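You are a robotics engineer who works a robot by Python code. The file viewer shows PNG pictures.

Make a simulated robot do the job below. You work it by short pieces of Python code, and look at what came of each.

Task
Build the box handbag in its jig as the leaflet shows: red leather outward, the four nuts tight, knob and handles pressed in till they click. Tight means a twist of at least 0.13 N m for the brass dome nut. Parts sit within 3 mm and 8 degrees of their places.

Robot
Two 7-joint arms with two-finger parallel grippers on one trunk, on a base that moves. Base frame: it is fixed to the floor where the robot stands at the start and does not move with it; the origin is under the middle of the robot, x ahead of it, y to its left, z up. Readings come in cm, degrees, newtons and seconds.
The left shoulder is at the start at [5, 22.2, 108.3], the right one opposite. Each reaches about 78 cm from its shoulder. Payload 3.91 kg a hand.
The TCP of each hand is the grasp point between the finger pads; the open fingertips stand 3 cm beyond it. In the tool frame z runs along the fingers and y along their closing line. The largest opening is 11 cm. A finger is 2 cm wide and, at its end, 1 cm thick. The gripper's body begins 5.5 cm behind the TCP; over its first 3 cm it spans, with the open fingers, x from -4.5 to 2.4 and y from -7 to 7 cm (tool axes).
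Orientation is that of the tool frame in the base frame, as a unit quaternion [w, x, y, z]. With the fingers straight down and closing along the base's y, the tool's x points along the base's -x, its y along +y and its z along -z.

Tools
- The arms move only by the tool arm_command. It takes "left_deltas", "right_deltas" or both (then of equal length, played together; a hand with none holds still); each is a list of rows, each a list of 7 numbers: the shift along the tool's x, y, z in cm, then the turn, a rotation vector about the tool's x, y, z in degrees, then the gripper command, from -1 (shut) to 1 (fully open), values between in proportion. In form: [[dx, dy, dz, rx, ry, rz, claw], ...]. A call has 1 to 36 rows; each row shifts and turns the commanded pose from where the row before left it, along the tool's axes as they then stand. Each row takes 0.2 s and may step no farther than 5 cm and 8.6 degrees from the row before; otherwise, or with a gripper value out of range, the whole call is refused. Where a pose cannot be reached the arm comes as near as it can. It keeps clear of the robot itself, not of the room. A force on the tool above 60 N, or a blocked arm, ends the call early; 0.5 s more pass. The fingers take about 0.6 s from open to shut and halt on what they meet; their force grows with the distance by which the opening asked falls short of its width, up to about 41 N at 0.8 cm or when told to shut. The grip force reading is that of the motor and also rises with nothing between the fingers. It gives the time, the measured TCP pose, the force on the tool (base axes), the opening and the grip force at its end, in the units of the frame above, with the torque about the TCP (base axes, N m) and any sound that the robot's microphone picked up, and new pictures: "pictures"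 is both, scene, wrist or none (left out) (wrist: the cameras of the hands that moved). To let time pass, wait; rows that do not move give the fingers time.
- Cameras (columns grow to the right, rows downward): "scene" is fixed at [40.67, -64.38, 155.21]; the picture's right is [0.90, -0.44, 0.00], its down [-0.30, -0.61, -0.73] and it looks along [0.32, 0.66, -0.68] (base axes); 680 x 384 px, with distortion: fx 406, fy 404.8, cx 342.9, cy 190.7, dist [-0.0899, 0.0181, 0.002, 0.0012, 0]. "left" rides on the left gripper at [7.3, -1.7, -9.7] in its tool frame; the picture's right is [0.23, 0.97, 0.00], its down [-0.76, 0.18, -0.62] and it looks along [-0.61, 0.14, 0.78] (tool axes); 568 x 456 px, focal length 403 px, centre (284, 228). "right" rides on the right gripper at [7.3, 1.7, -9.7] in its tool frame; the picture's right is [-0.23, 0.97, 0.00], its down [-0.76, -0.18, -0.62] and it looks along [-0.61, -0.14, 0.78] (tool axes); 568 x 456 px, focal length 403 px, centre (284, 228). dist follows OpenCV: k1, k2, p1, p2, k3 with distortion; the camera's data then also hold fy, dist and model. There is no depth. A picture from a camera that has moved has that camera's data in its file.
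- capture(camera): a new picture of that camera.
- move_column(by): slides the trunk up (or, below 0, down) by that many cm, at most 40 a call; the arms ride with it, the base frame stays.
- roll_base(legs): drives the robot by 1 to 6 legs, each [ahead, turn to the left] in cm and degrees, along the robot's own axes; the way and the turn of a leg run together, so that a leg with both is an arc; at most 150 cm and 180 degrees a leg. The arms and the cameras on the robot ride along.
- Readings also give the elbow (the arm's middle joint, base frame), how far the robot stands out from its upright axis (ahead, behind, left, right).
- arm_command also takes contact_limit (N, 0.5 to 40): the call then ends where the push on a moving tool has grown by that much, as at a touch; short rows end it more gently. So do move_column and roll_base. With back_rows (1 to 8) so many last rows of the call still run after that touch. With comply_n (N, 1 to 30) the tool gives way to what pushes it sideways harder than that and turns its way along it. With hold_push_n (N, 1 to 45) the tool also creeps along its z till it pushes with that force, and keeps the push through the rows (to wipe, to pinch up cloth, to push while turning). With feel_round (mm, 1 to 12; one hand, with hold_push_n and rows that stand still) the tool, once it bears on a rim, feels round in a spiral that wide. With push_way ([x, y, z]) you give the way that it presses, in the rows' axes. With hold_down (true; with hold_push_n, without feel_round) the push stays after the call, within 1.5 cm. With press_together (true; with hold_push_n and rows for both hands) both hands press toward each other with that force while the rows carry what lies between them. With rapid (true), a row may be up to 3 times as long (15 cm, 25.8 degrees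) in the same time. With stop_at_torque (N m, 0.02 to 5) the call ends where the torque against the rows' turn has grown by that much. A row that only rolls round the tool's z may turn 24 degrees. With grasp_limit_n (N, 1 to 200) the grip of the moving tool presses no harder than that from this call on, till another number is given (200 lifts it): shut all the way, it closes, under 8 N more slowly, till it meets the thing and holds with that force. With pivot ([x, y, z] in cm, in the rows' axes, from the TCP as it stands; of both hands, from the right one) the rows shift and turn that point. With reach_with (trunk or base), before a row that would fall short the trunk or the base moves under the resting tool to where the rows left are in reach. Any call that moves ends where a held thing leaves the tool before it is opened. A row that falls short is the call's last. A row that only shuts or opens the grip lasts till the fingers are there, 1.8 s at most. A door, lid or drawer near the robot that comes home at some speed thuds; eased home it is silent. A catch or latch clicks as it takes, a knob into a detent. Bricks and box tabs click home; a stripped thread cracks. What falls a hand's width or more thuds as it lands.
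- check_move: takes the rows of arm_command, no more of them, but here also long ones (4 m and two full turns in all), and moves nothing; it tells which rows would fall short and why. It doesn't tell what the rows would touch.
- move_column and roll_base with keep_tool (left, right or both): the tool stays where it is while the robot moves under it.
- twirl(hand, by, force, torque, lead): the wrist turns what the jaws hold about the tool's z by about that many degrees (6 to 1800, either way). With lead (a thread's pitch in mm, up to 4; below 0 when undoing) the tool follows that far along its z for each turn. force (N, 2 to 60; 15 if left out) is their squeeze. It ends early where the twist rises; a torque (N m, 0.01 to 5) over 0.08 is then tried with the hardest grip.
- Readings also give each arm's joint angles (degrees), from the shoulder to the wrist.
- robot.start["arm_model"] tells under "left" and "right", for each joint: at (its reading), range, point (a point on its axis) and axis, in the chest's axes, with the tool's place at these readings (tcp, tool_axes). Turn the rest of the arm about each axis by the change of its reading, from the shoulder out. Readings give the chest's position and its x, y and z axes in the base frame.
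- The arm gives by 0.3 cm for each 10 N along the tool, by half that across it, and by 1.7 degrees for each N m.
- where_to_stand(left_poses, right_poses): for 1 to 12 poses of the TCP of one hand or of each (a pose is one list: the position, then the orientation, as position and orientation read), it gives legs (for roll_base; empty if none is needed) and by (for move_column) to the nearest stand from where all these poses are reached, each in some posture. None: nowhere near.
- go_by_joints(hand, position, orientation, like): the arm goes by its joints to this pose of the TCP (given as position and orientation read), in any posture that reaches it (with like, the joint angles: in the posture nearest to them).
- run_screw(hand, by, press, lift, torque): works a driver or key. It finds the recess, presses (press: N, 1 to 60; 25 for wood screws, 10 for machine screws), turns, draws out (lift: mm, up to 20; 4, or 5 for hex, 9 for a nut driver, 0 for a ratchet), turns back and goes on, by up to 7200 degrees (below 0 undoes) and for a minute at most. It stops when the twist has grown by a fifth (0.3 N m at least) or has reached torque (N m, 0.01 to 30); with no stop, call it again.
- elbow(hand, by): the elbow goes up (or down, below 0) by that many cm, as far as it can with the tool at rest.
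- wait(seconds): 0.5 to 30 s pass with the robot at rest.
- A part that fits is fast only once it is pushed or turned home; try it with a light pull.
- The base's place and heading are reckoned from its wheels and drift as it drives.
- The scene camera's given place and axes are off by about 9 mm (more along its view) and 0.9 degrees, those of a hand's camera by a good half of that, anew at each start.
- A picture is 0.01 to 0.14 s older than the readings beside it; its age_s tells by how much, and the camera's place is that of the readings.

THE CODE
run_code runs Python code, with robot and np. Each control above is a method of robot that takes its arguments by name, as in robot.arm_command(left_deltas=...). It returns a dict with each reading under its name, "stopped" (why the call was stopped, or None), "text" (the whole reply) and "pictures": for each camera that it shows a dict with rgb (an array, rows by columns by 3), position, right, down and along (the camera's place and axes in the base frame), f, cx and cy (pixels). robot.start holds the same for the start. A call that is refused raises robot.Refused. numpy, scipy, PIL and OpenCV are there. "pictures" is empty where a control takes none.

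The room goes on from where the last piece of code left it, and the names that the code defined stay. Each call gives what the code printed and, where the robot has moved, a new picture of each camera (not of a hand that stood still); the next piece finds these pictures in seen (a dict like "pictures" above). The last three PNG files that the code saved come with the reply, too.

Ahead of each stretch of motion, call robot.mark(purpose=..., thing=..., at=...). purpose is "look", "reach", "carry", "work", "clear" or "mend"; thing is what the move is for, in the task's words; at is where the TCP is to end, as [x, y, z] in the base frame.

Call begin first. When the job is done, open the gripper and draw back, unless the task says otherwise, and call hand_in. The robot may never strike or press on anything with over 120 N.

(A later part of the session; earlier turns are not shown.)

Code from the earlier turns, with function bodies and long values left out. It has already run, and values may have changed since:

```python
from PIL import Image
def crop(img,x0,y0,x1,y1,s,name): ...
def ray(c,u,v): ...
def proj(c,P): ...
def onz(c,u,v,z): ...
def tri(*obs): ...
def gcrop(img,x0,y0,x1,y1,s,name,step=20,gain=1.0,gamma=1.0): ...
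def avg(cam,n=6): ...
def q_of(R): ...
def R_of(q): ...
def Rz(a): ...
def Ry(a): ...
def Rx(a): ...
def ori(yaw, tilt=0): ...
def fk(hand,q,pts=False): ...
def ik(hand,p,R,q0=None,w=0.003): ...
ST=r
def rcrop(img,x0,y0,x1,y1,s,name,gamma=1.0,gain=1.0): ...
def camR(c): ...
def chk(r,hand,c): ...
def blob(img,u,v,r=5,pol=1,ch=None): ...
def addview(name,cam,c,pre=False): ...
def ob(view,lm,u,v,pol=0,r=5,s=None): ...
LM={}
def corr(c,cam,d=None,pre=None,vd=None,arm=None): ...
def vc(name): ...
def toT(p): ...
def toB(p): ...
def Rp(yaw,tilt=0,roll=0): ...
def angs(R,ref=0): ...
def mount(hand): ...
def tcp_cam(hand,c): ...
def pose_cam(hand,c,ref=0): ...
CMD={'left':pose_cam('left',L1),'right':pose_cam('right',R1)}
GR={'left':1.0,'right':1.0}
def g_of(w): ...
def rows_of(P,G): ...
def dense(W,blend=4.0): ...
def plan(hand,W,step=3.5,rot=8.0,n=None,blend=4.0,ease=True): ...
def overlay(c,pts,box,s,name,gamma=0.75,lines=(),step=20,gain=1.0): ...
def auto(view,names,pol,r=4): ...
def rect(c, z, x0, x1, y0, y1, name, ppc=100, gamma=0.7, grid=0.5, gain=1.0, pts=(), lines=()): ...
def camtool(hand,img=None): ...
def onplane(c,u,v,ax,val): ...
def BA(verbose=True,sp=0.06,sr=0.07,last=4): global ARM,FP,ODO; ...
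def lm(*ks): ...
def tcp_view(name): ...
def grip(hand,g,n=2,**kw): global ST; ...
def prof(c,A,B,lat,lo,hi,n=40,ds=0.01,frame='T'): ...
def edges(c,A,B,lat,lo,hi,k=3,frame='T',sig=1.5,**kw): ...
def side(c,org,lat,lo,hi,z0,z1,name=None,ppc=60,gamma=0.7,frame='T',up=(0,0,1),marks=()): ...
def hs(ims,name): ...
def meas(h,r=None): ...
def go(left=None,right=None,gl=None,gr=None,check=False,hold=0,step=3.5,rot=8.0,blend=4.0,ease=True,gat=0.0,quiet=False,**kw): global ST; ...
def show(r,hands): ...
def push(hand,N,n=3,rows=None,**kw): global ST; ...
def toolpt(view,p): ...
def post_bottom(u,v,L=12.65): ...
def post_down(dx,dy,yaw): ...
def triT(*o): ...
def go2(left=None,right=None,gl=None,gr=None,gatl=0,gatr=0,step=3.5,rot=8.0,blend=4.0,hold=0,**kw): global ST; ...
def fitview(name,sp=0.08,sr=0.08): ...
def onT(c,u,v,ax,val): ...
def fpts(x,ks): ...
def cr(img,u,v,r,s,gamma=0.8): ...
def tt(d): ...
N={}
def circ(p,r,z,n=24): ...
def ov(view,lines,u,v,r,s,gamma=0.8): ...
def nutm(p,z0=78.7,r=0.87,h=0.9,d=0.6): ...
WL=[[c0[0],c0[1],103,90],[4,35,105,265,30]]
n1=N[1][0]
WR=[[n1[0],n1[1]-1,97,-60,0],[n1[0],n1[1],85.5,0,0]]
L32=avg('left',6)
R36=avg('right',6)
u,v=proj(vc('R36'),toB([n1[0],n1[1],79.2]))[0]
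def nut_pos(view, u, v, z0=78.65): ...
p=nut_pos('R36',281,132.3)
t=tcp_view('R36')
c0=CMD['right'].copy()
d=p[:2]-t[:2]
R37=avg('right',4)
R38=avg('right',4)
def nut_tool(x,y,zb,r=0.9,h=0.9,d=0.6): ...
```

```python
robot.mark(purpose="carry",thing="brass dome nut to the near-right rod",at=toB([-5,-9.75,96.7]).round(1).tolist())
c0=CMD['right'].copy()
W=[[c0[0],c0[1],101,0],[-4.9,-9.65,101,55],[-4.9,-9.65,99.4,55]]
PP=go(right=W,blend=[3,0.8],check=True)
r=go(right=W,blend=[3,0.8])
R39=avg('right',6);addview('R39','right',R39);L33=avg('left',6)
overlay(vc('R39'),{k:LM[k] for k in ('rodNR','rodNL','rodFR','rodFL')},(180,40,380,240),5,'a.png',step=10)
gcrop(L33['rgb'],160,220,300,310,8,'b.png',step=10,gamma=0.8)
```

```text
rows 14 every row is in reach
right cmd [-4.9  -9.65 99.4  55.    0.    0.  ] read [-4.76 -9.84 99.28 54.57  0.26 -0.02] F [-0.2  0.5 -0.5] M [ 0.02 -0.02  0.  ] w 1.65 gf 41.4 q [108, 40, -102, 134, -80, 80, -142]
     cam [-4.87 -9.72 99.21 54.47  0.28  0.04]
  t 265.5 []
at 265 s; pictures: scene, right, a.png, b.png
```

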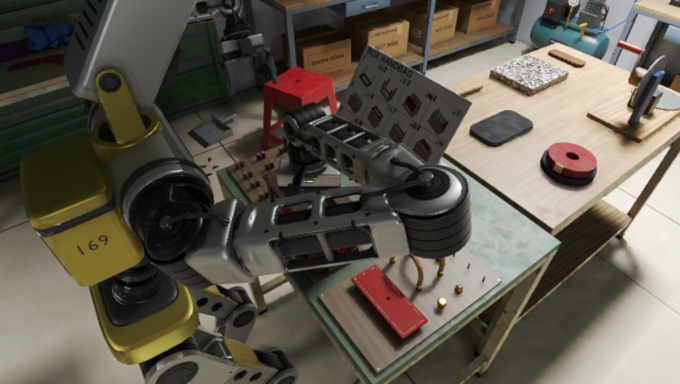

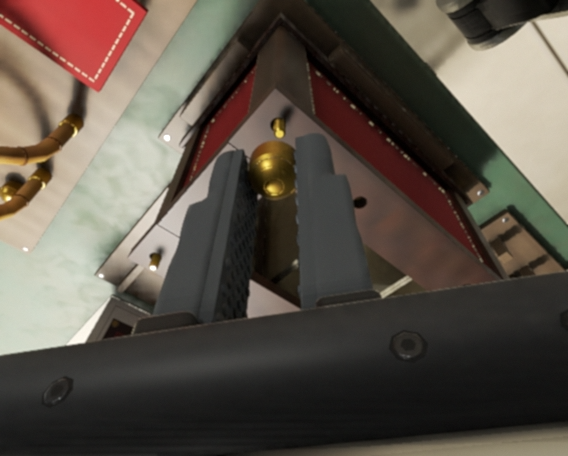

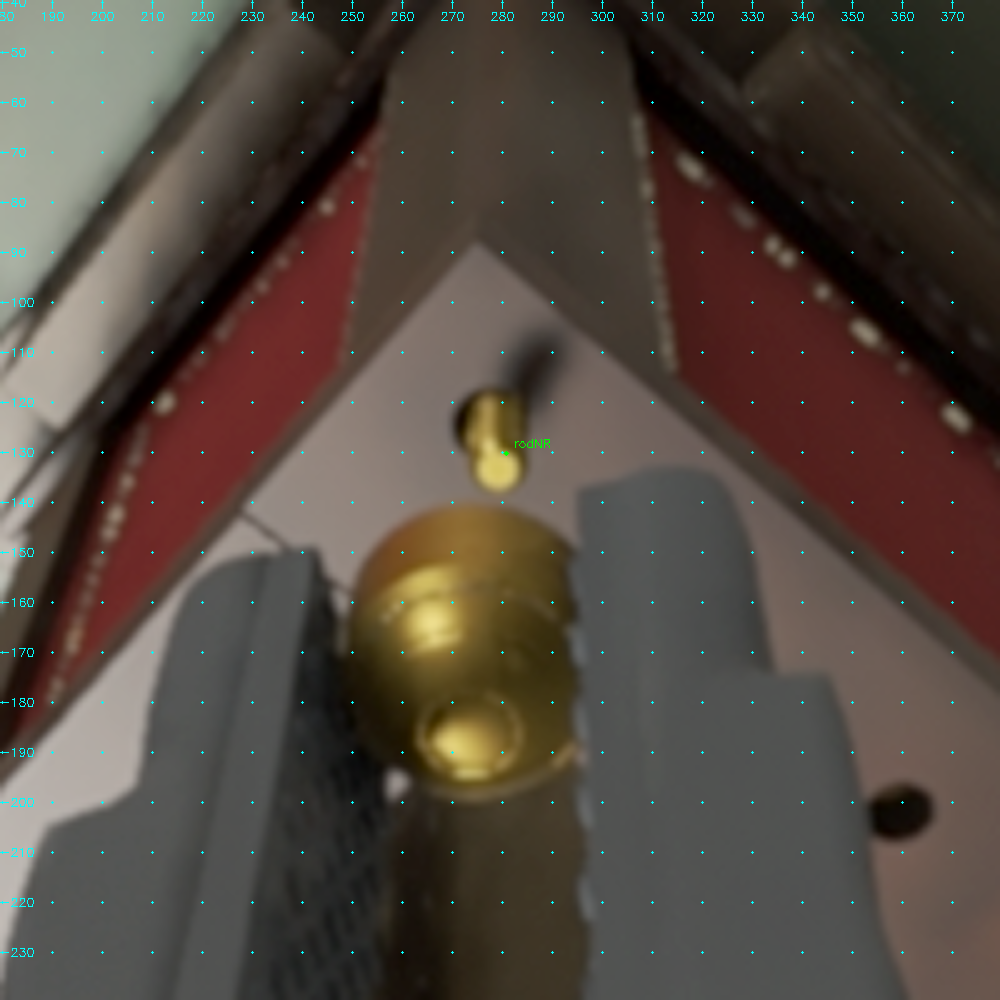

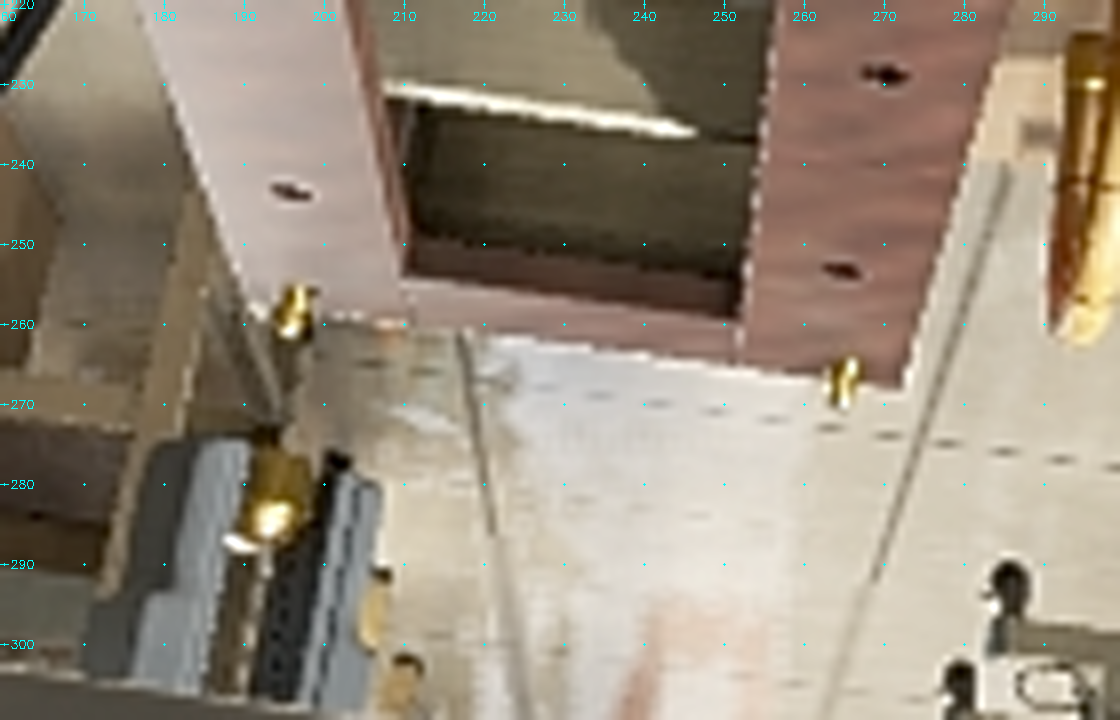

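```python
auto('R39',['jFR','tFL'],1,6);fitview('R39');c=vc('R39');t=tcp_view('R39')
tip=toT(onz(c,279,133.5,93.66));nut=toolpt('R39',[-0.04,0,3.25]);print('tip',tip,'nut',nut,'tcp',t)
print('hole',toT(onz(c,277.3,124,92.8)),'corner',toT(onz(c,275,88,92.8)),'hNR',toT(onz(c,360,202,92.8)),'FR tip',toT(onz(c,153,267.5,93.66)))
d=tip[:2]-nut[:2];print(d)
c0=CMD['right'].copy();x,y=c0[0]+d[0],c0[1]+d[1]
robot.mark(purpose="work",thing="brass dome nut onto the near-right rod",at=toB([x,y,96]).round(1).tolist())
r=go(right=[[x,y,98.3,55,-0.2],[x,y,96.0,55,-0.2]],step=0.4,blend=0.2,contact_limit=3)
R40=avg('right',4);L34=avg('left',6)
gcrop(R40['rgb'],200,90,350,230,5,'a.png',step=10,gamma=0.8)
gcrop(L34['rgb'],170,240,220,290,14,'b.png',step=10,gamma=0.8)
```

```text
R39 vd [ 0.08  -0.016 -0.    -0.006 -0.003 -0.063] rms 0.26 []
tip [-4.885 -9.689 93.66 ] nut [-4.76  -9.709 95.965] tcp [-4.791 -9.755 99.214 54.402  0.279  0.035]
hole [-4.842 -9.758 92.8  ] corner [ -5.92  -10.801  92.8  ] hNR [-4.444 -4.225 92.8  ] FR tip [ 5.037 -9.697 93.66 ]
[-0.125  0.02 ]
right cmd [-5.02 -9.63 96.83 55.   -0.2   0.  ] read [-4.9  -9.61 96.79 54.57 -0.    0.  ] F [ 1.7  2.1 -0.5] M [ 0.06 -0.05  0.  ] w 1.65 gf 40.5 q [106, 39, -106, 135, -85, 78, -141]
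     cam [-5.06 -9.83 96.84 54.49 -0.05  0.01]
  t 267.9 ["stopped in row 10 (right hand): the force on the tool changed by as much as was asked; the commanded pose now lies on the row's line, as far along as the tool got"]
at 268 s; pictures: scene, right, a.png, b.png
```

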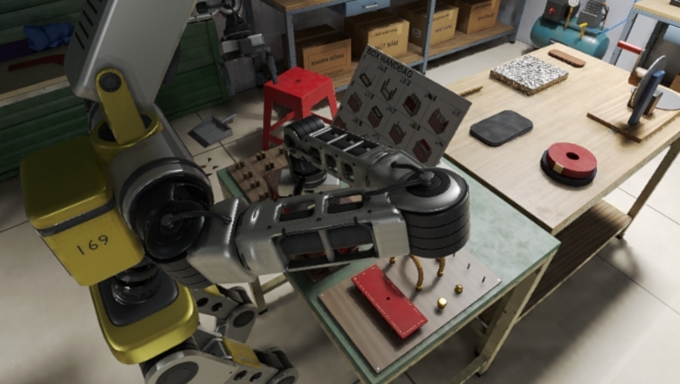

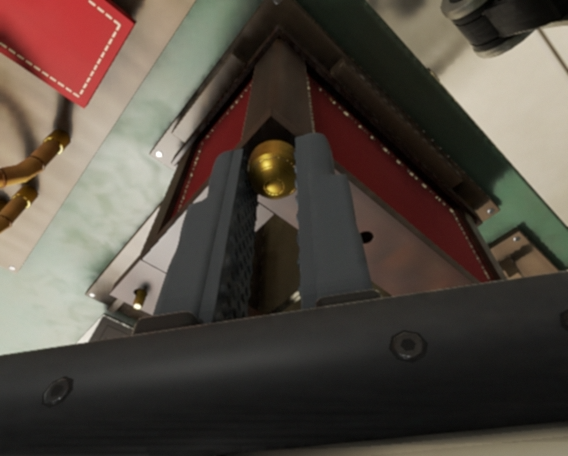

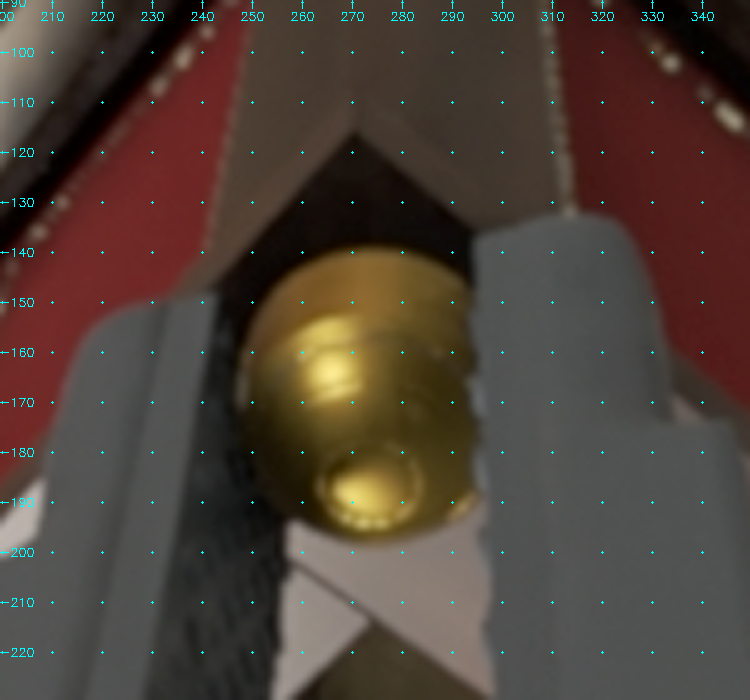

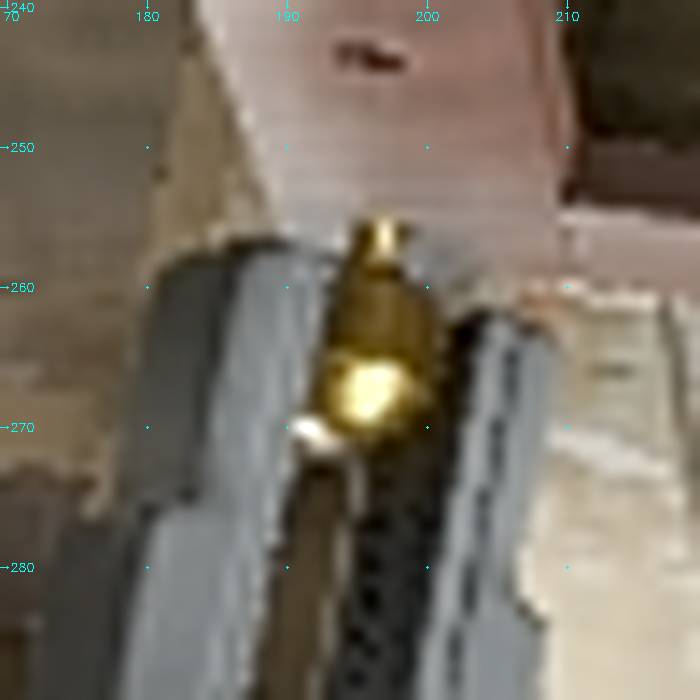

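```python
def turn_push(hand,deg,N=4,rate=22,pre=1,**kw):
    global ST
    before=meas(hand);n=int(np.ceil(abs(deg)/rate));g=GR[hand]
    rows=[[0,0,0,0,0,0,g]]*pre+[[0,0,0,0,0,deg/n,g]]*n+[[0,0,0,0,0,0,g]]*2
    r=robot.arm_command(**{hand+'_deltas':rows},pictures='wrist',hold_push_n=N,**kw);ST=r
    CMD[hand][3]-=deg
    m=meas(hand,r);CMD[hand]=m.copy();show(r,[hand]);print('  moved',(m-before).round(2));return r
r=turn_push('right',286,4,pre=2)
R41=avg('right',4);L35=avg('left',6)
gcrop(R41['rgb'],200,90,350,230,5,'a.png',step=10,gamma=0.8)
gcrop(L35['rgb'],170,240,220,290,14,'b.png',step=10,gamma=0.8)
```

```text
right cmd [  -5.16   -9.64   96.28 -231.43    0.08   -0.1 ] read [  -5.03   -9.65   96.32 -231.43    0.11    0.04] F [-1.7  4.6  5. ] M [0.09 0.17 0.05] w 1.65 gf 40.9 q [103, 39, -104, 135, -86, 79, 146]
     cam [  -5.23   -9.64   96.26 -231.43    0.07   -0.17]
  t 271.9 []
  moved [  -0.15    0.1    -0.54 -285.95    0.12   -0.1 ]
at 272 s; pictures: scene, right, a.png, b.png
```

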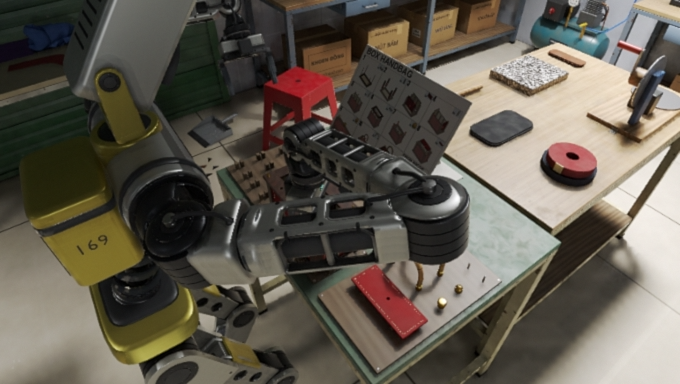

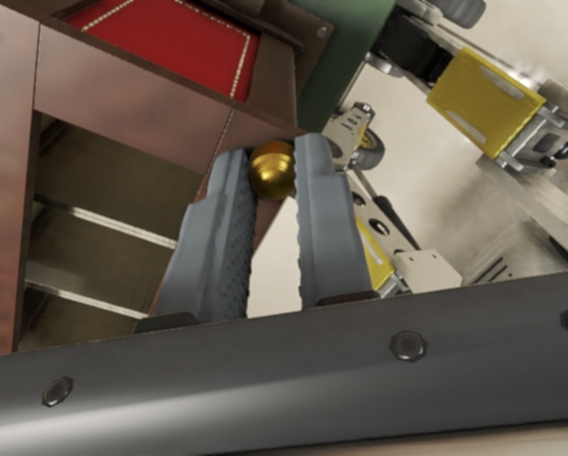

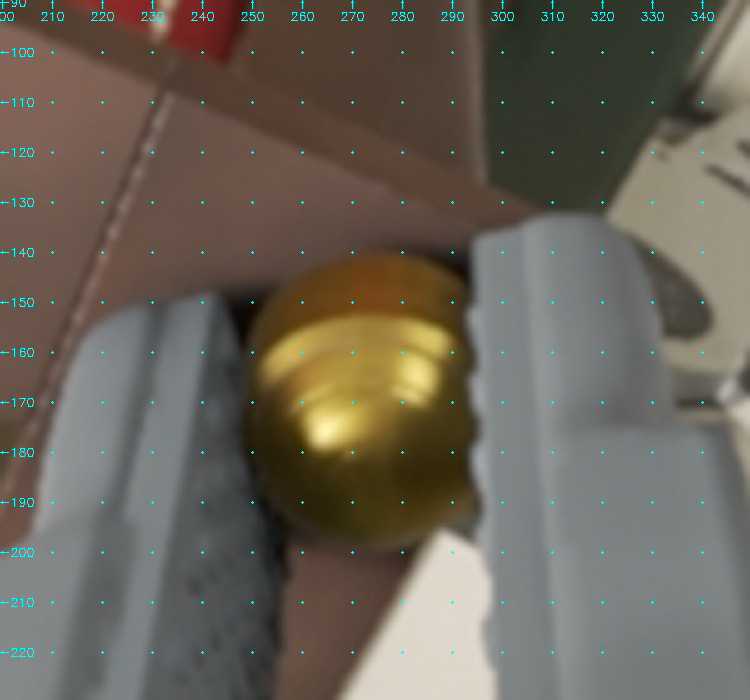

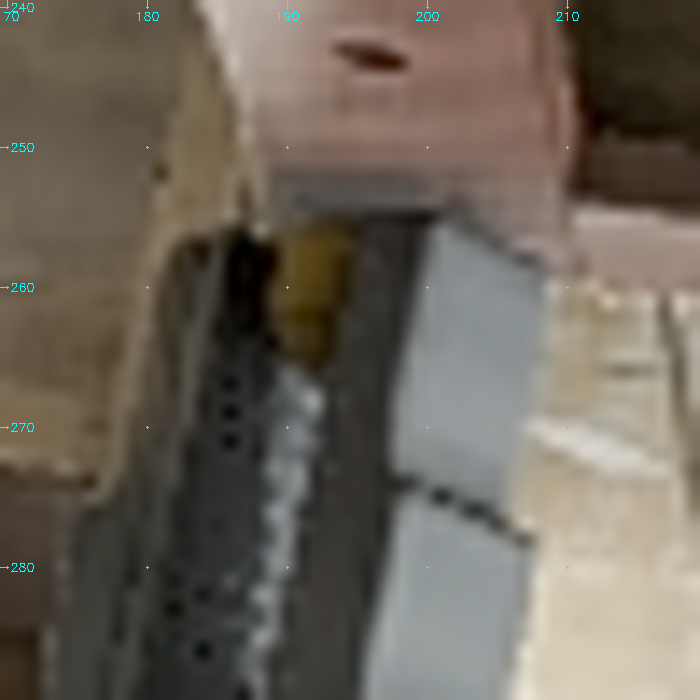

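```python
def twirl(hand,**kw):
    global ST
    before=meas(hand)
    r=robot.twirl(hand=hand,**kw);ST=r
    q7=r[hand+'_joint angles'][6];print([l for l in r['text'].split('\n') if not l.startswith(('left','right_pos','right_ori','right_el','trunk','robot x','stands','chest'))])
    return r
def resync(hand,yawref,n=2):
    CMD[hand][3]=yawref
    c=robot.capture(camera=hand)['pictures'][hand]
    m=0.35*np.r_[toT(ST[hand+'_position']),angs(R_of(ST[hand+'_orientation']),yawref)]+0.65*pose_cam(hand,c,yawref)
    CMD[hand]=m;print('resync',m.round(2));return m
q7_0=ST['right_joint angles'][6];yaw0=CMD['right'][3]
r=twirl('right',by=1440,force=20,torque=0.18,lead=1.0)
resync('right',yaw0-(r['right_joint angles'][6]-q7_0));GR['right']=g_of(r['right_grip_width'])
R42=avg('right',4);L36=avg('left',6)
gcrop(R42['rgb'],200,90,350,230,5,'a.png',step=10,gamma=0.8)
gcrop(L36['rgb'],170,240,220,290,14,'b.png',step=10,gamma=0.8)
```

```text
['time: 339.6', 'right_ft_force: [0.0, 0.5, -0.3]', 'right_mean force: [0.18, 0.13, -0.19]', 'right_moment: [0.0, -0.02, -0.02]', 'right_grip_width: 2.73', 'right_grip_force: 0.1', 'right_joint angles: [70.1, 38.3, -71.2, 134.5, -96.5, 105.2, 65.1]', 'fingers rolled: 991.0', 'strokes: 8', 'stopped: the twist at the wrist rose to the torque asked for']
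resync [  -5.03   -9.79   96.1  -151.81    0.38   -0.17]
at 340 s; pictures: scene, right, a.png, b.png
```

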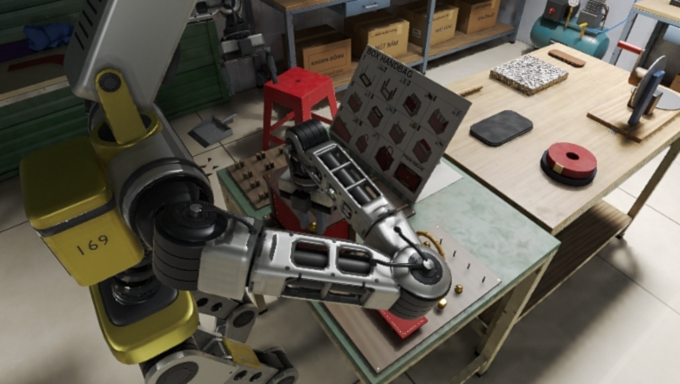

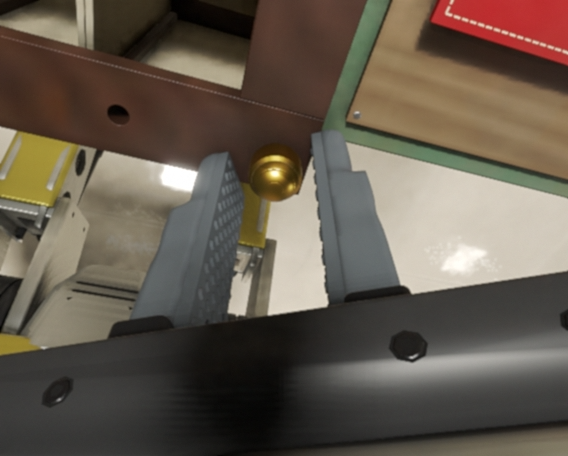

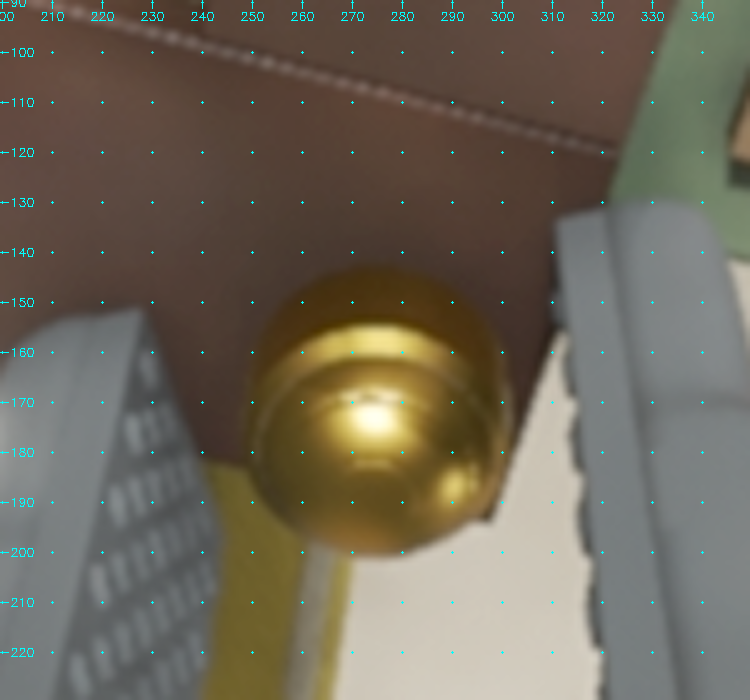

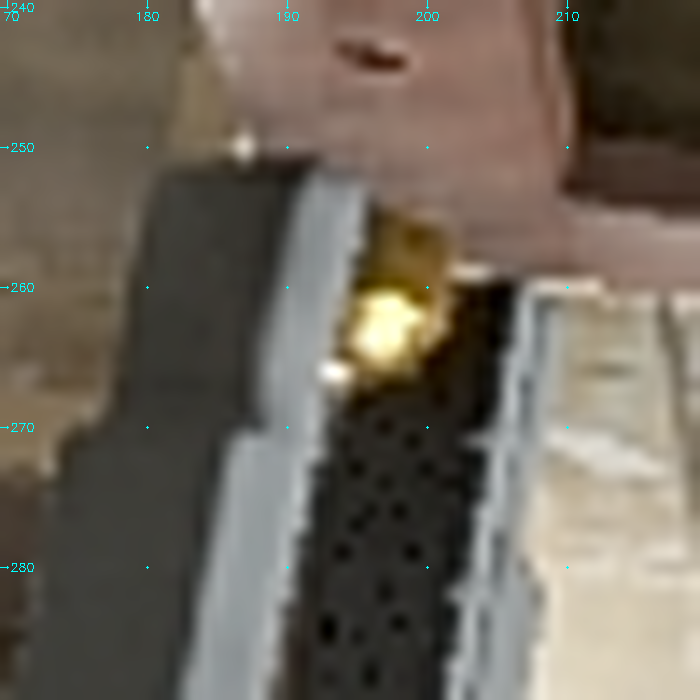

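```python
print('elbow',toT(ST['right_elbow']))
n4=N[4][0];c0=CMD['right'].copy()
robot.mark(purpose="reach",thing="second brass dome nut",at=toB([n4[0],n4[1],81.9]).round(1).tolist())
W=[[c0[0],c0[1],101,c0[3]],[n4[0],n4[1]-0.5,98,-15],[n4[0],n4[1],93,0],[n4[0],n4[1],85.5,0]]
PP=go(right=W,blend=3,check=True)
r=go(right=W,blend=3,gr=g_of(3.6));print('elbow',toT(ST['right_elbow']))
R43=avg('right',6);addview('R43','right',R43)
u,v=proj(vc('R43'),toB([n4[0],n4[1],79.2]))[0]
Image.fromarray(ov('R43',nutm(n4,78.65,0.9),u,v,50,7)).save('b.png')
```

```text
elbow [ -5.264 -37.553 108.11 ]
rows 24 every row is in reach
right cmd [ 17.24 -32.42  85.5    0.     0.     0.  ] read [ 17.32 -32.41  85.64  -0.19  -0.13  -0.22] F [0.7 0.4 0.3] M [0.02 0.01 0.01] w 3.64 gf 0.1 q [69, 51, -79, 76, -101, 82, -155]
     cam [ 17.2  -32.44  85.54  -0.23  -0.27  -0.21]
  t 344.8 []
elbow [ -9.055 -42.549 109.19 ]
at 345 s; pictures: scene, right, b.png
```

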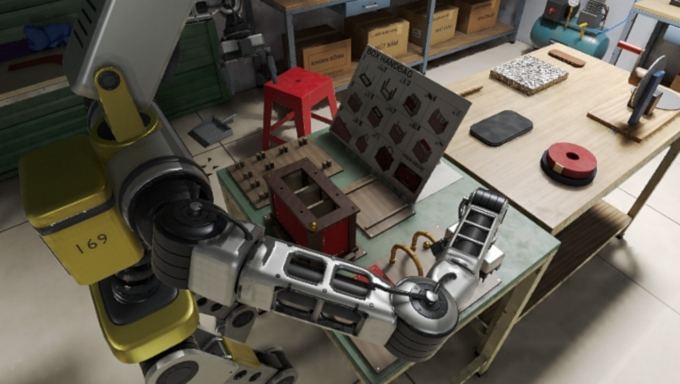

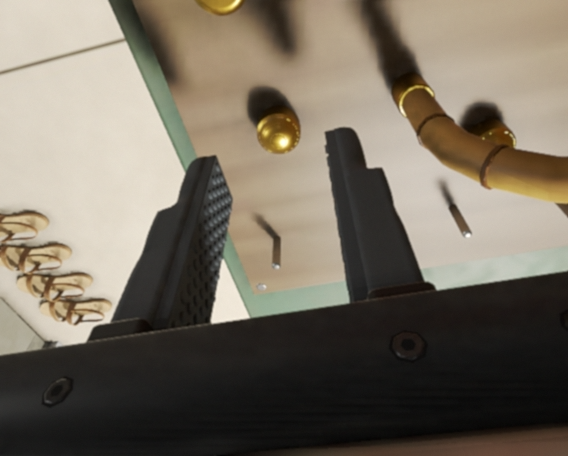

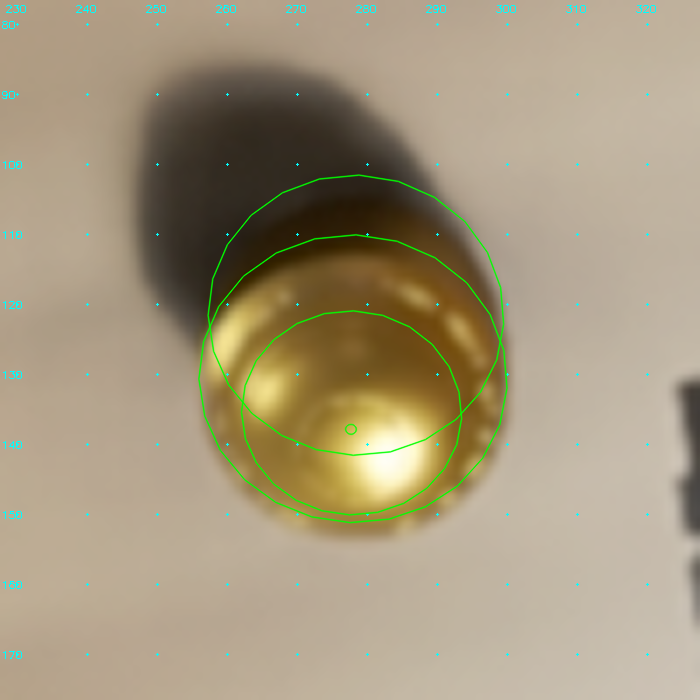

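```python
def pick_nut(view,u,v,dx=0,zt=81.9):
    p=nut_pos(view,u,v);t=tcp_view(view);c0=CMD['right'].copy();d=p[:2]-t[:2]+[dx,0];print('nut',p,'d',d)
    zc=zt+(c0[2]-meas('right')[2])
    r=go(right=[[c0[0]+d[0],c0[1]+d[1],83.8,0],[c0[0]+d[0],c0[1]+d[1],zc,0]],step=1.2,blend=0.5,contact_limit=6)
    r=grip('right',-1,3)
    c=avg('right',4);return c
def carry_nut(rod,yaw,name):
    c0=CMD['right'].copy()
    W=[[c0[0],c0[1],101,0],[rod[0],rod[1],101,yaw],[rod[0],rod[1],99.4,yaw]]
    t=robot.check_move(right_deltas=rows_of(plan('right',W,blend=[3,0.8]),[-1]*99))['text'];print(t)
    if 'every row' not in t: return
    r=go(right=W,blend=[3,0.8]);c=avg('right',6);addview(name,'right',c)
    a=ov(camtool('right',c['rgb']),nut_tool(0,0,3.3)+[[[0,0,meas('right')[2]-93.66],[0,0,meas('right')[2]-92.8]]],275,150,60,7);Image.fromarray(a).save('a.png')
c=pick_nut('R43',278.2,129.2)
if 1.4<ST['right_grip_width']<1.9:
    robot.mark(purpose="carry",thing="second brass dome nut to the far-right rod",at=toB([5,-9.72,96.7]).round(1).tolist())
    carry_nut((5.03,-9.72),45,'R44')
```

```text
nut [ 17.366 -32.44   79.2  ] d [ 0.167 -0.004]
right cmd [ 17.41 -32.42  81.82   0.     0.     0.  ] read [ 17.41 -32.48  81.8   -0.19  -0.13  -0.22] F [-0.1  0.3  2.6] M [0.05 0.   0.03] w 3.64 gf 0.1 q [66, 48, -80, 72, -103, 78, -156]
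     cam [ 17.21 -32.39  81.7   -0.14  -0.13  -0.04]
  t 346.6 []
right cmd [ 17.41 -32.42  81.82   0.     0.     0.  ] read [ 17.41 -32.47  81.8   -0.19  -0.02  -0.23] F [-0.2  0.6  0.6] M [ 0.01 -0.01  0.02] w 1.64 gf 41.1 q [66, 49, -80, 72, -103, 78, -156]
     cam [ 17.21 -32.39  81.7   -0.12  -0.11  -0.02]
  t 347.6 []
every row is in reach
right cmd [ 5.03 -9.72 99.4  45.    0.    0.  ] read [ 4.96 -9.69 99.31 45.24 -0.36  0.05] F [ 0.1  0.1 -1.2] M [0.   0.02 0.01] w 1.64 gf 41.3 q [86, 36, -79, 113, -90, 99, -148]
     cam [ 4.84 -9.54 99.33 45.13 -0.27  0.01]
  t 351.0 []
at 351 s; pictures: scene, right, a.png
```

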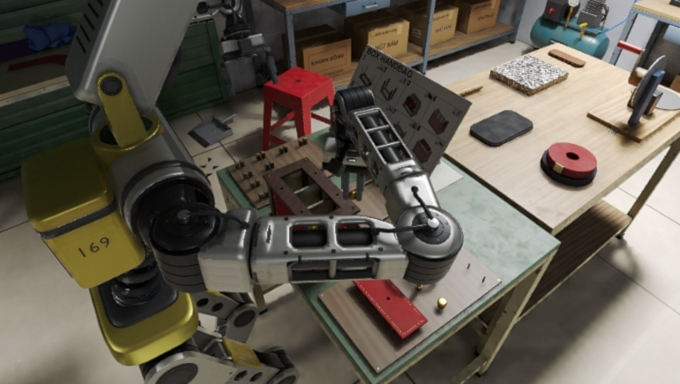

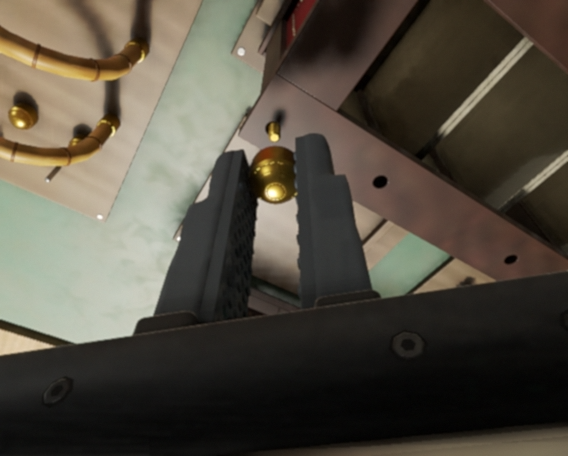

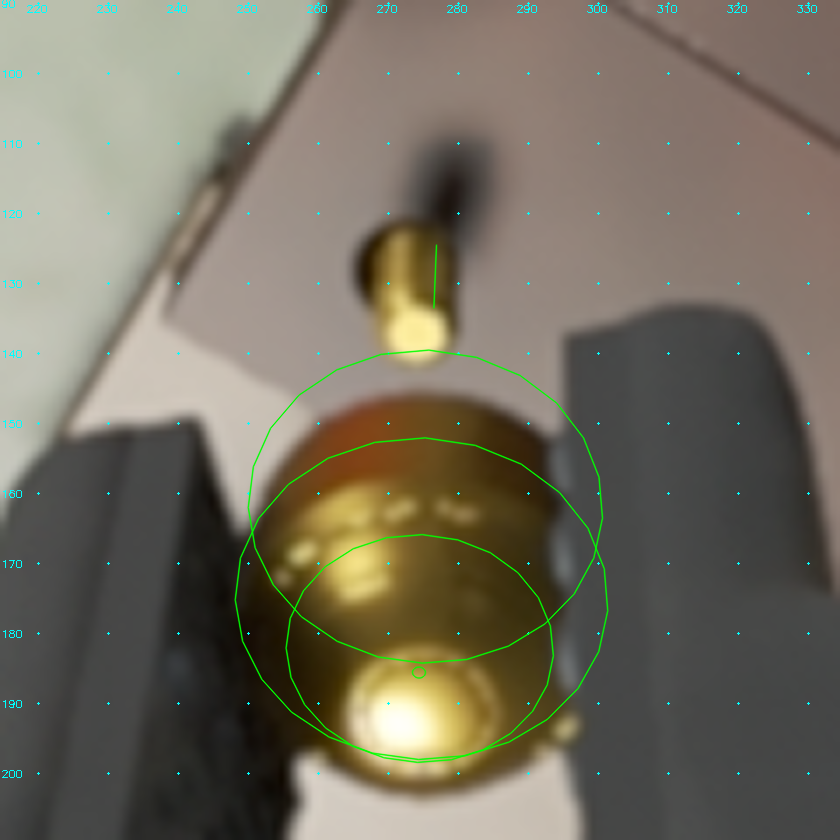

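```python
def start_nut(view,tipuv,nut,yaw,deg=290):
    c=vc(view);t=tcp_view(view);tip=toT(onz(c,*tipuv,93.66));p=toolpt(view,nut);d=tip[:2]-p[:2];print('tip',tip,'nut',p,'d',d)
    c0=CMD['right'].copy();x,y=c0[0]+d[0],c0[1]+d[1];tl,rl=c0[4]-0.7*t[4],c0[5]-0.7*t[5]
    r=go(right=[[x,y,98.3,yaw,tl,rl],[x,y,95.8,yaw,tl,rl]],step=0.4,blend=0.2,contact_limit=3)
    z=meas('right')[2]-nut[2];print('nut bottom at touch',z)
    r=turn_push('right',deg,4,pre=2);print('nut bottom',meas('right')[2]-nut[2])
    a=avg('right',4);gcrop(a['rgb'],200,90,350,230,5,'a.png',step=10,gamma=0.8)
robot.mark(purpose="work",thing="second brass dome nut onto the far-right rod",at=toB([5,-9.72,96]).round(1).tolist())
start_nut('R44',(274,137.3),[-0.10,0,3.08],45)
```

```text
tip [ 5.011 -9.561 93.66 ] nut [ 4.895 -9.483 96.245] d [ 0.116 -0.078]
right cmd [ 5.15 -9.8  96.89 45.    0.19 -0.01] read [ 5.34 -9.8  96.9  45.03  0.15  0.05] F [-0.8 -0.2  0.2] M [ 0.01 -0.   -0.01] w 1.64 gf 40.2 q [83, 37, -81, 113, -93, 97, -149]
     cam [ 5.12 -9.77 96.89 44.98  0.2   0.  ]
  t 353.4 ["stopped in row 10 (right hand): the force on the tool changed by as much as was asked; the commanded pose now lies on the row's line, as far along as the tool got"]
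nut bottom at touch 93.81083851494684
right cmd [   5.08   -9.7    96.21 -245.04   -0.14   -0.11] read [   5.13   -9.72   96.2  -244.97   -0.15   -0.21] F [-0.9 -1.4  5.6] M [0.02 0.08 0.04] w 1.64 gf 40.8 q [74, 35, -71, 113, -99, 104, 140]
     cam [   5.06   -9.68   96.21 -245.08   -0.14   -0.06]
  t 357.4 []
  moved [  -0.11    0.08   -0.68 -290.04   -0.33   -0.13]
nut bottom 93.12901229711208
at 357 s; pictures: scene, right, a.png
```

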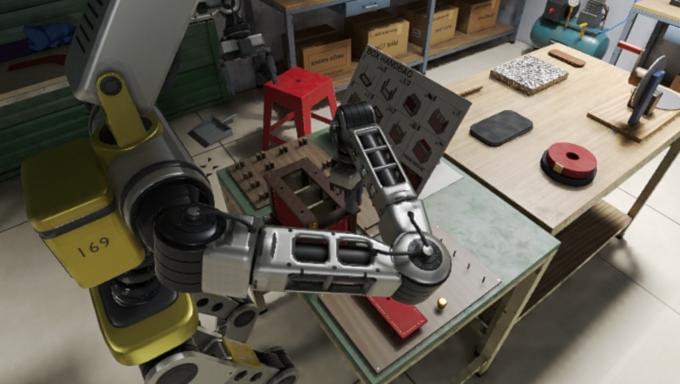

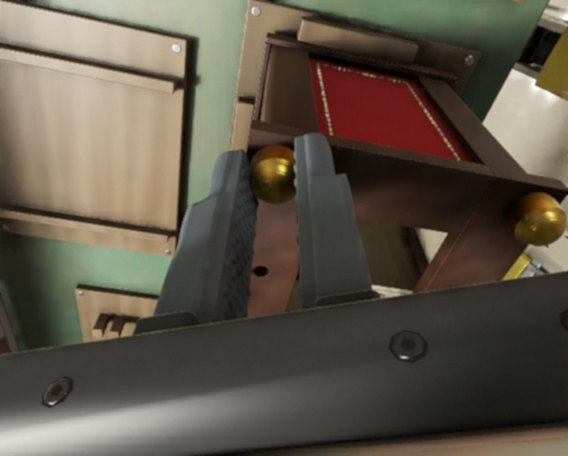

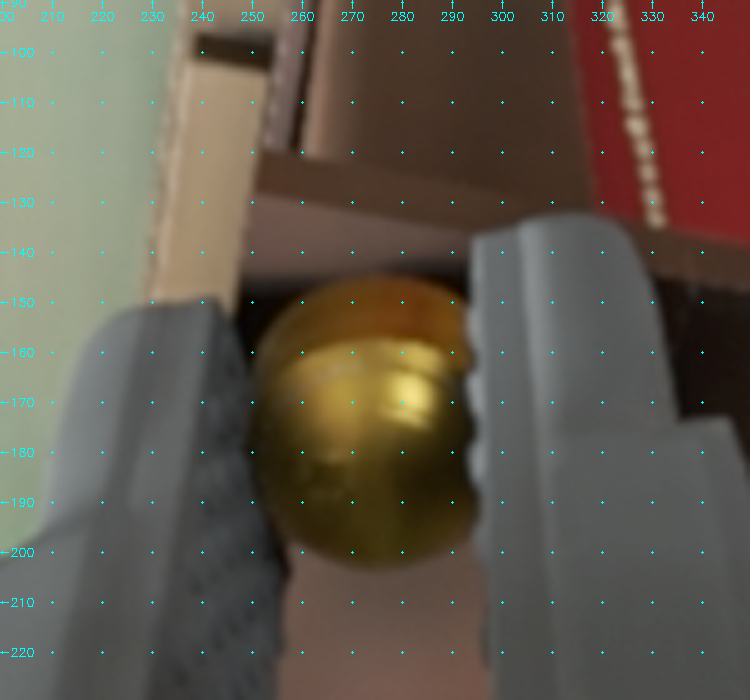

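```python
def tighten(lead=0.4,by=1620):
    q7_0=ST['right_joint angles'][6];yaw0=CMD['right'][3]
    r=twirl('right',by=by,force=20,torque=0.18,lead=lead)
    resync('right',yaw0-(r['right_joint angles'][6]-q7_0));GR['right']=g_of(r['right_grip_width'])
    a=avg('right',4);b=avg('left',6)
    gcrop(a['rgb'],200,90,350,230,5,'a.png',step=10,gamma=0.8)
    gcrop(b['rgb'],160,180,300,290,8,'b.png',step=10,gamma=0.8);return a,b
R45,L37=tighten()
```

```text
['time: 427.3', 'right_ft_force: [-0.7, 1.0, 0.2]', 'right_mean force: [-0.01, -0.3, 0.18]', 'right_moment: [-0.03, -0.02, 0.01]', 'right_grip_width: 2.76', 'right_grip_force: 0.1', 'right_joint angles: [73.8, 35.3, -71.3, 113.2, -98.8, 103.4, 69.1]', 'fingers rolled: 1001.0', 'strokes: 8', 'stopped: the twist at the wrist rose to the torque asked for']
resync [   5.02   -9.71   96.09 -173.93    0.02   -0.02]
at 427 s; pictures: scene, right, a.png, b.png
```

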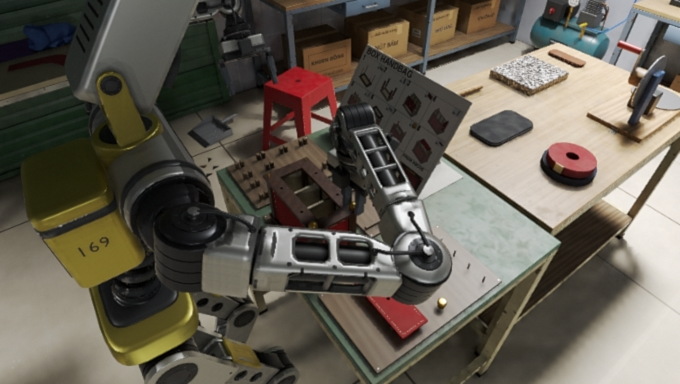

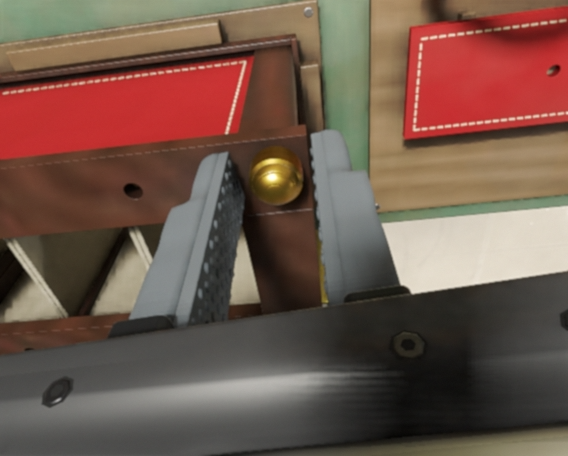

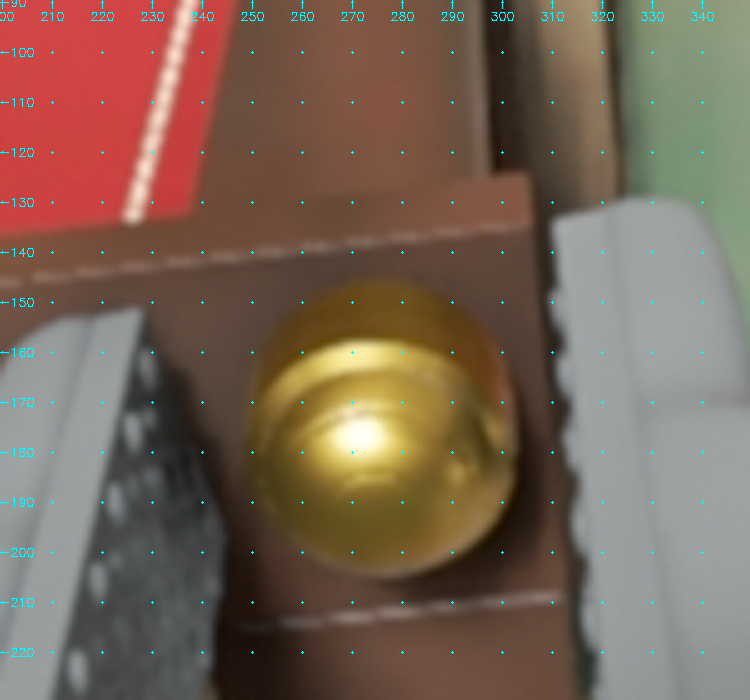

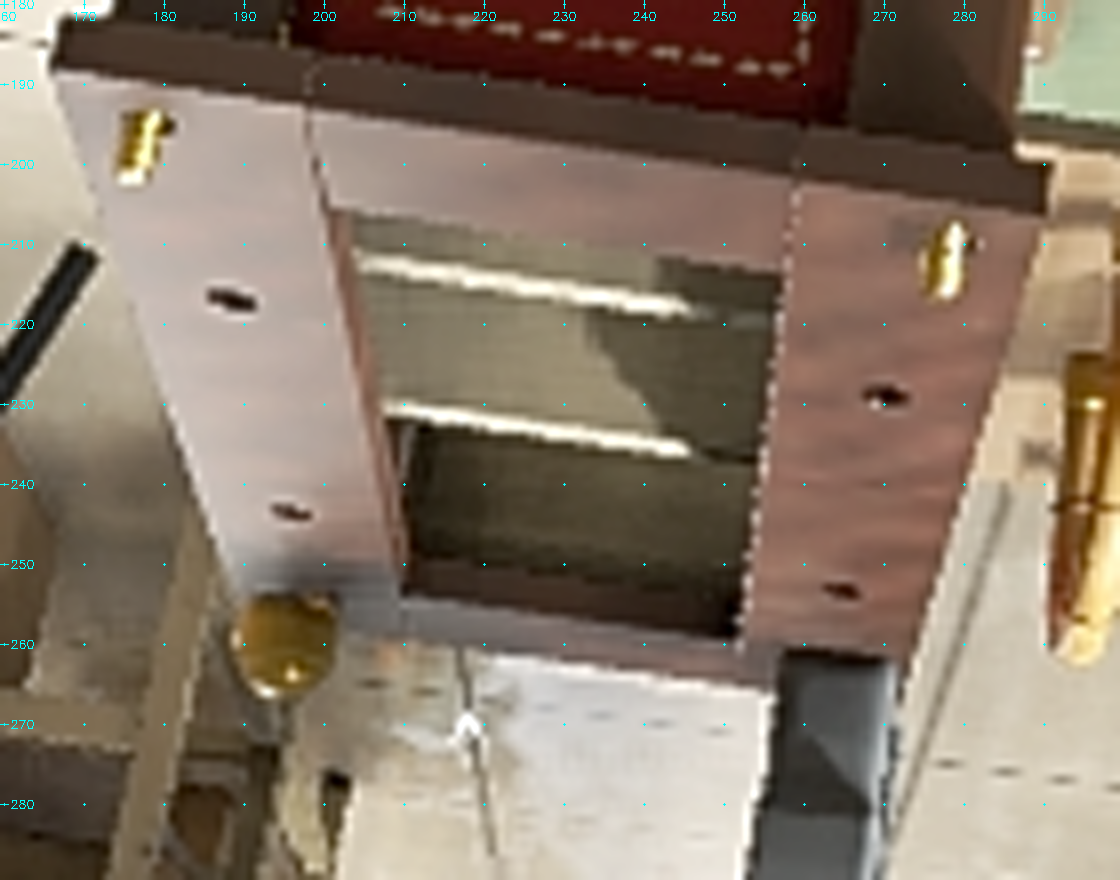

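```python
n2=N[2][0];c0=CMD['right'].copy()
robot.mark(purpose="reach",thing="third brass dome nut",at=toB([n2[0],n2[1],82]).round(1).tolist())
W=[[c0[0],c0[1],101,c0[3]],[n2[0]+0.15,n2[1],99,-10],[n2[0]+0.15,n2[1],94,0],[n2[0]+0.15,n2[1],85.5,0]]
PP=go(right=W,blend=3,check=True)
r=go(right=W,blend=3,gr=g_of(3.4));print('elbow',toT(ST['right_elbow']))
R46=avg('right',6);addview('R46','right',R46)
u,v=proj(vc('R46'),toB([n2[0],n2[1],79.2]))[0]
Image.fromarray(ov('R46',nutm(n2,78.65,0.9),u,v,50,7)).save('b.png')
def arch(x,yc=-22.4,z0=82.65,r=4.5): return [toB([x,yc+r*np.cos(a),z0+r*np.sin(a)]) for a in np.linspace(0,np.pi,30)]
overlay(vc('R46'),{},(0,0,400,340),2.5,'a.png',lines=[arch(16.9),arch(16.35),arch(17.45)])
```

```text
rows 27 every row is in reach
right cmd [ 20.15 -19.16  85.5    0.     0.     0.  ] read [ 20.36 -19.16  85.46   0.28  -0.01  -0.11] F [-0.1 -0.3  0.8] M [ 0.02  0.01 -0.02] w 3.46 gf 0.2 q [75, 33, -85, 70, -101, 82, -142]
     cam [ 20.09 -19.14  85.28   0.2   -0.06   0.06]
  t 433.2 []
elbow [ -3.459 -35.163 108.59 ]
at 433 s; pictures: scene, right, b.png, a.png
```

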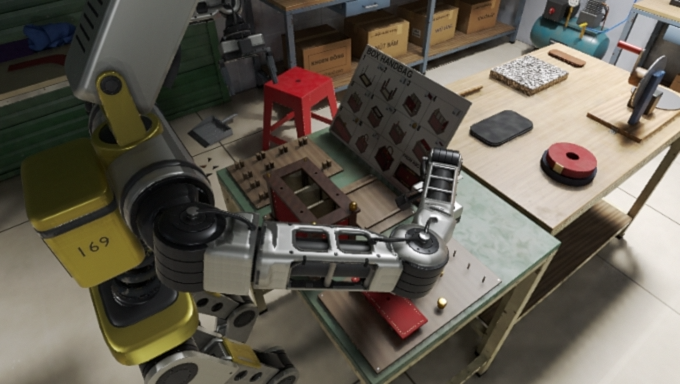

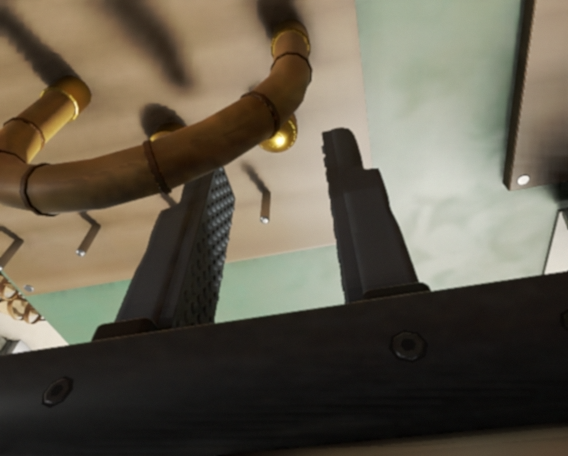

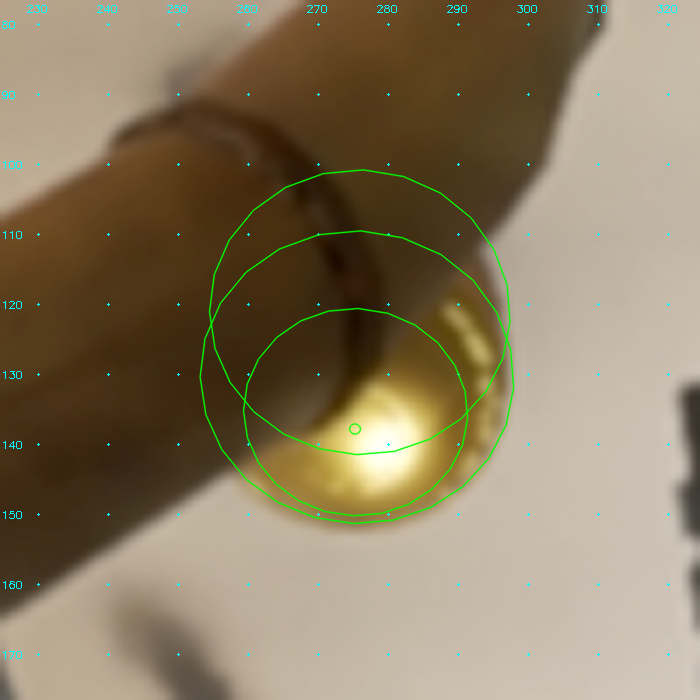

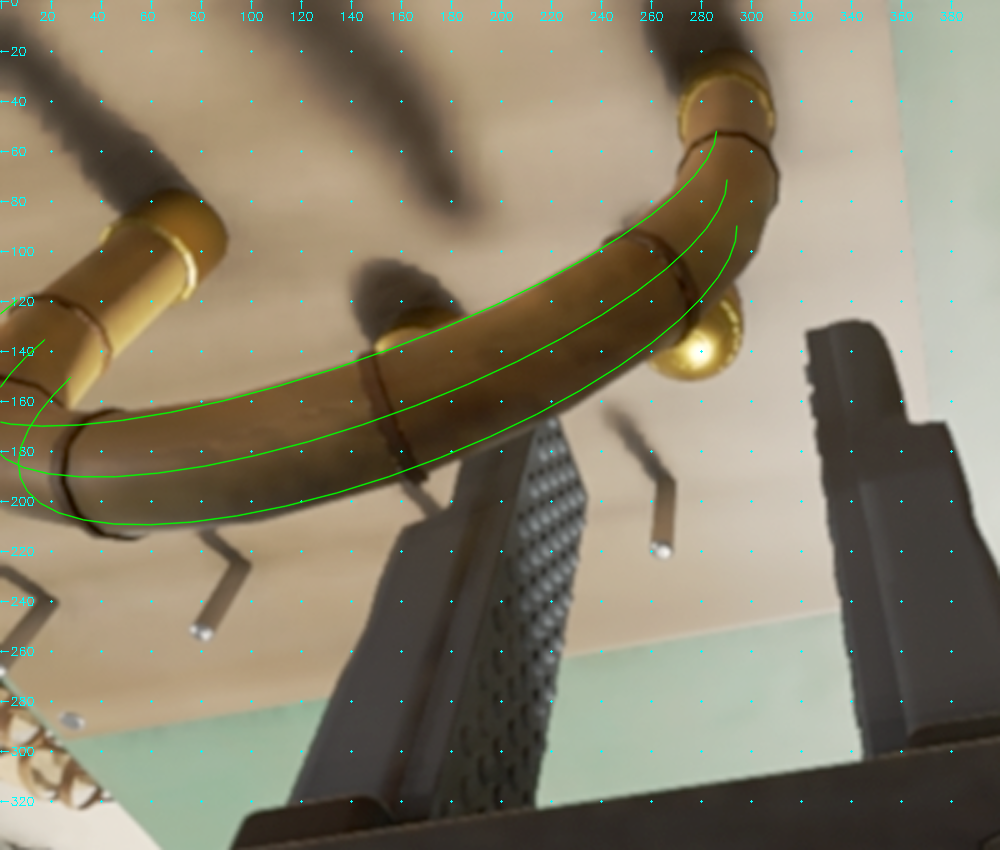

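```python
c=pick_nut('R46',275.1,127.6,dx=0.08,zt=82.1)
if 1.4<ST['right_grip_width']<1.9 and meas('right')[2]<82.4:
    zb=meas('right')[2]-78.64;print('zb',zb)
    robot.mark(purpose="carry",thing="third brass dome nut to the far-left rod",at=toB([5,10.25,96.7]).round(1).tolist())
    carry_nut((5.08,10.25),45,'R47')
```

```text
nut [ 20.063 -19.191  79.2  ] d [ 0.058 -0.048]
right cmd [ 20.21 -19.21  82.26   0.     0.     0.  ] read [ 20.3  -19.1   82.24   0.28  -0.01  -0.11] F [ 0.5  0.  -0.6] M [-0.   -0.02  0.01] w 3.46 gf 0.0 q [72, 31, -86, 67, -102, 79, -143]
     cam [ 20.18 -19.17  82.14   0.16  -0.01  -0.11]
  t 434.8 []
right cmd [ 20.21 -19.21  82.26   0.     0.     0.  ] read [ 20.3  -19.09  82.22   0.28  -0.01  -0.11] F [-0.9  0.4 -0.4] M [-0.01  0.    0.01] w 1.65 gf 41.0 q [72, 31, -86, 67, -102, 79, -143]
     cam [ 20.18 -19.16  82.13   0.16  -0.01  -0.11]
  t 435.8 []
zb 3.5225831217255603
every row is in reach
right cmd [ 5.08 10.25 99.4  45.    0.    0.  ] read [ 5.14 10.23 99.5  45.23 -0.15 -0.05] F [ 0.1  0.3 -0.4] M [ 0.03 -0.01 -0.03] w 1.64 gf 40.5 q [89, -1, -82, 84, -92, 98, -139]
     cam [ 4.93 10.19 99.51 45.15 -0.06 -0.1 ]
  t 439.5 []
at 440 s; pictures: scene, right, a.png
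```

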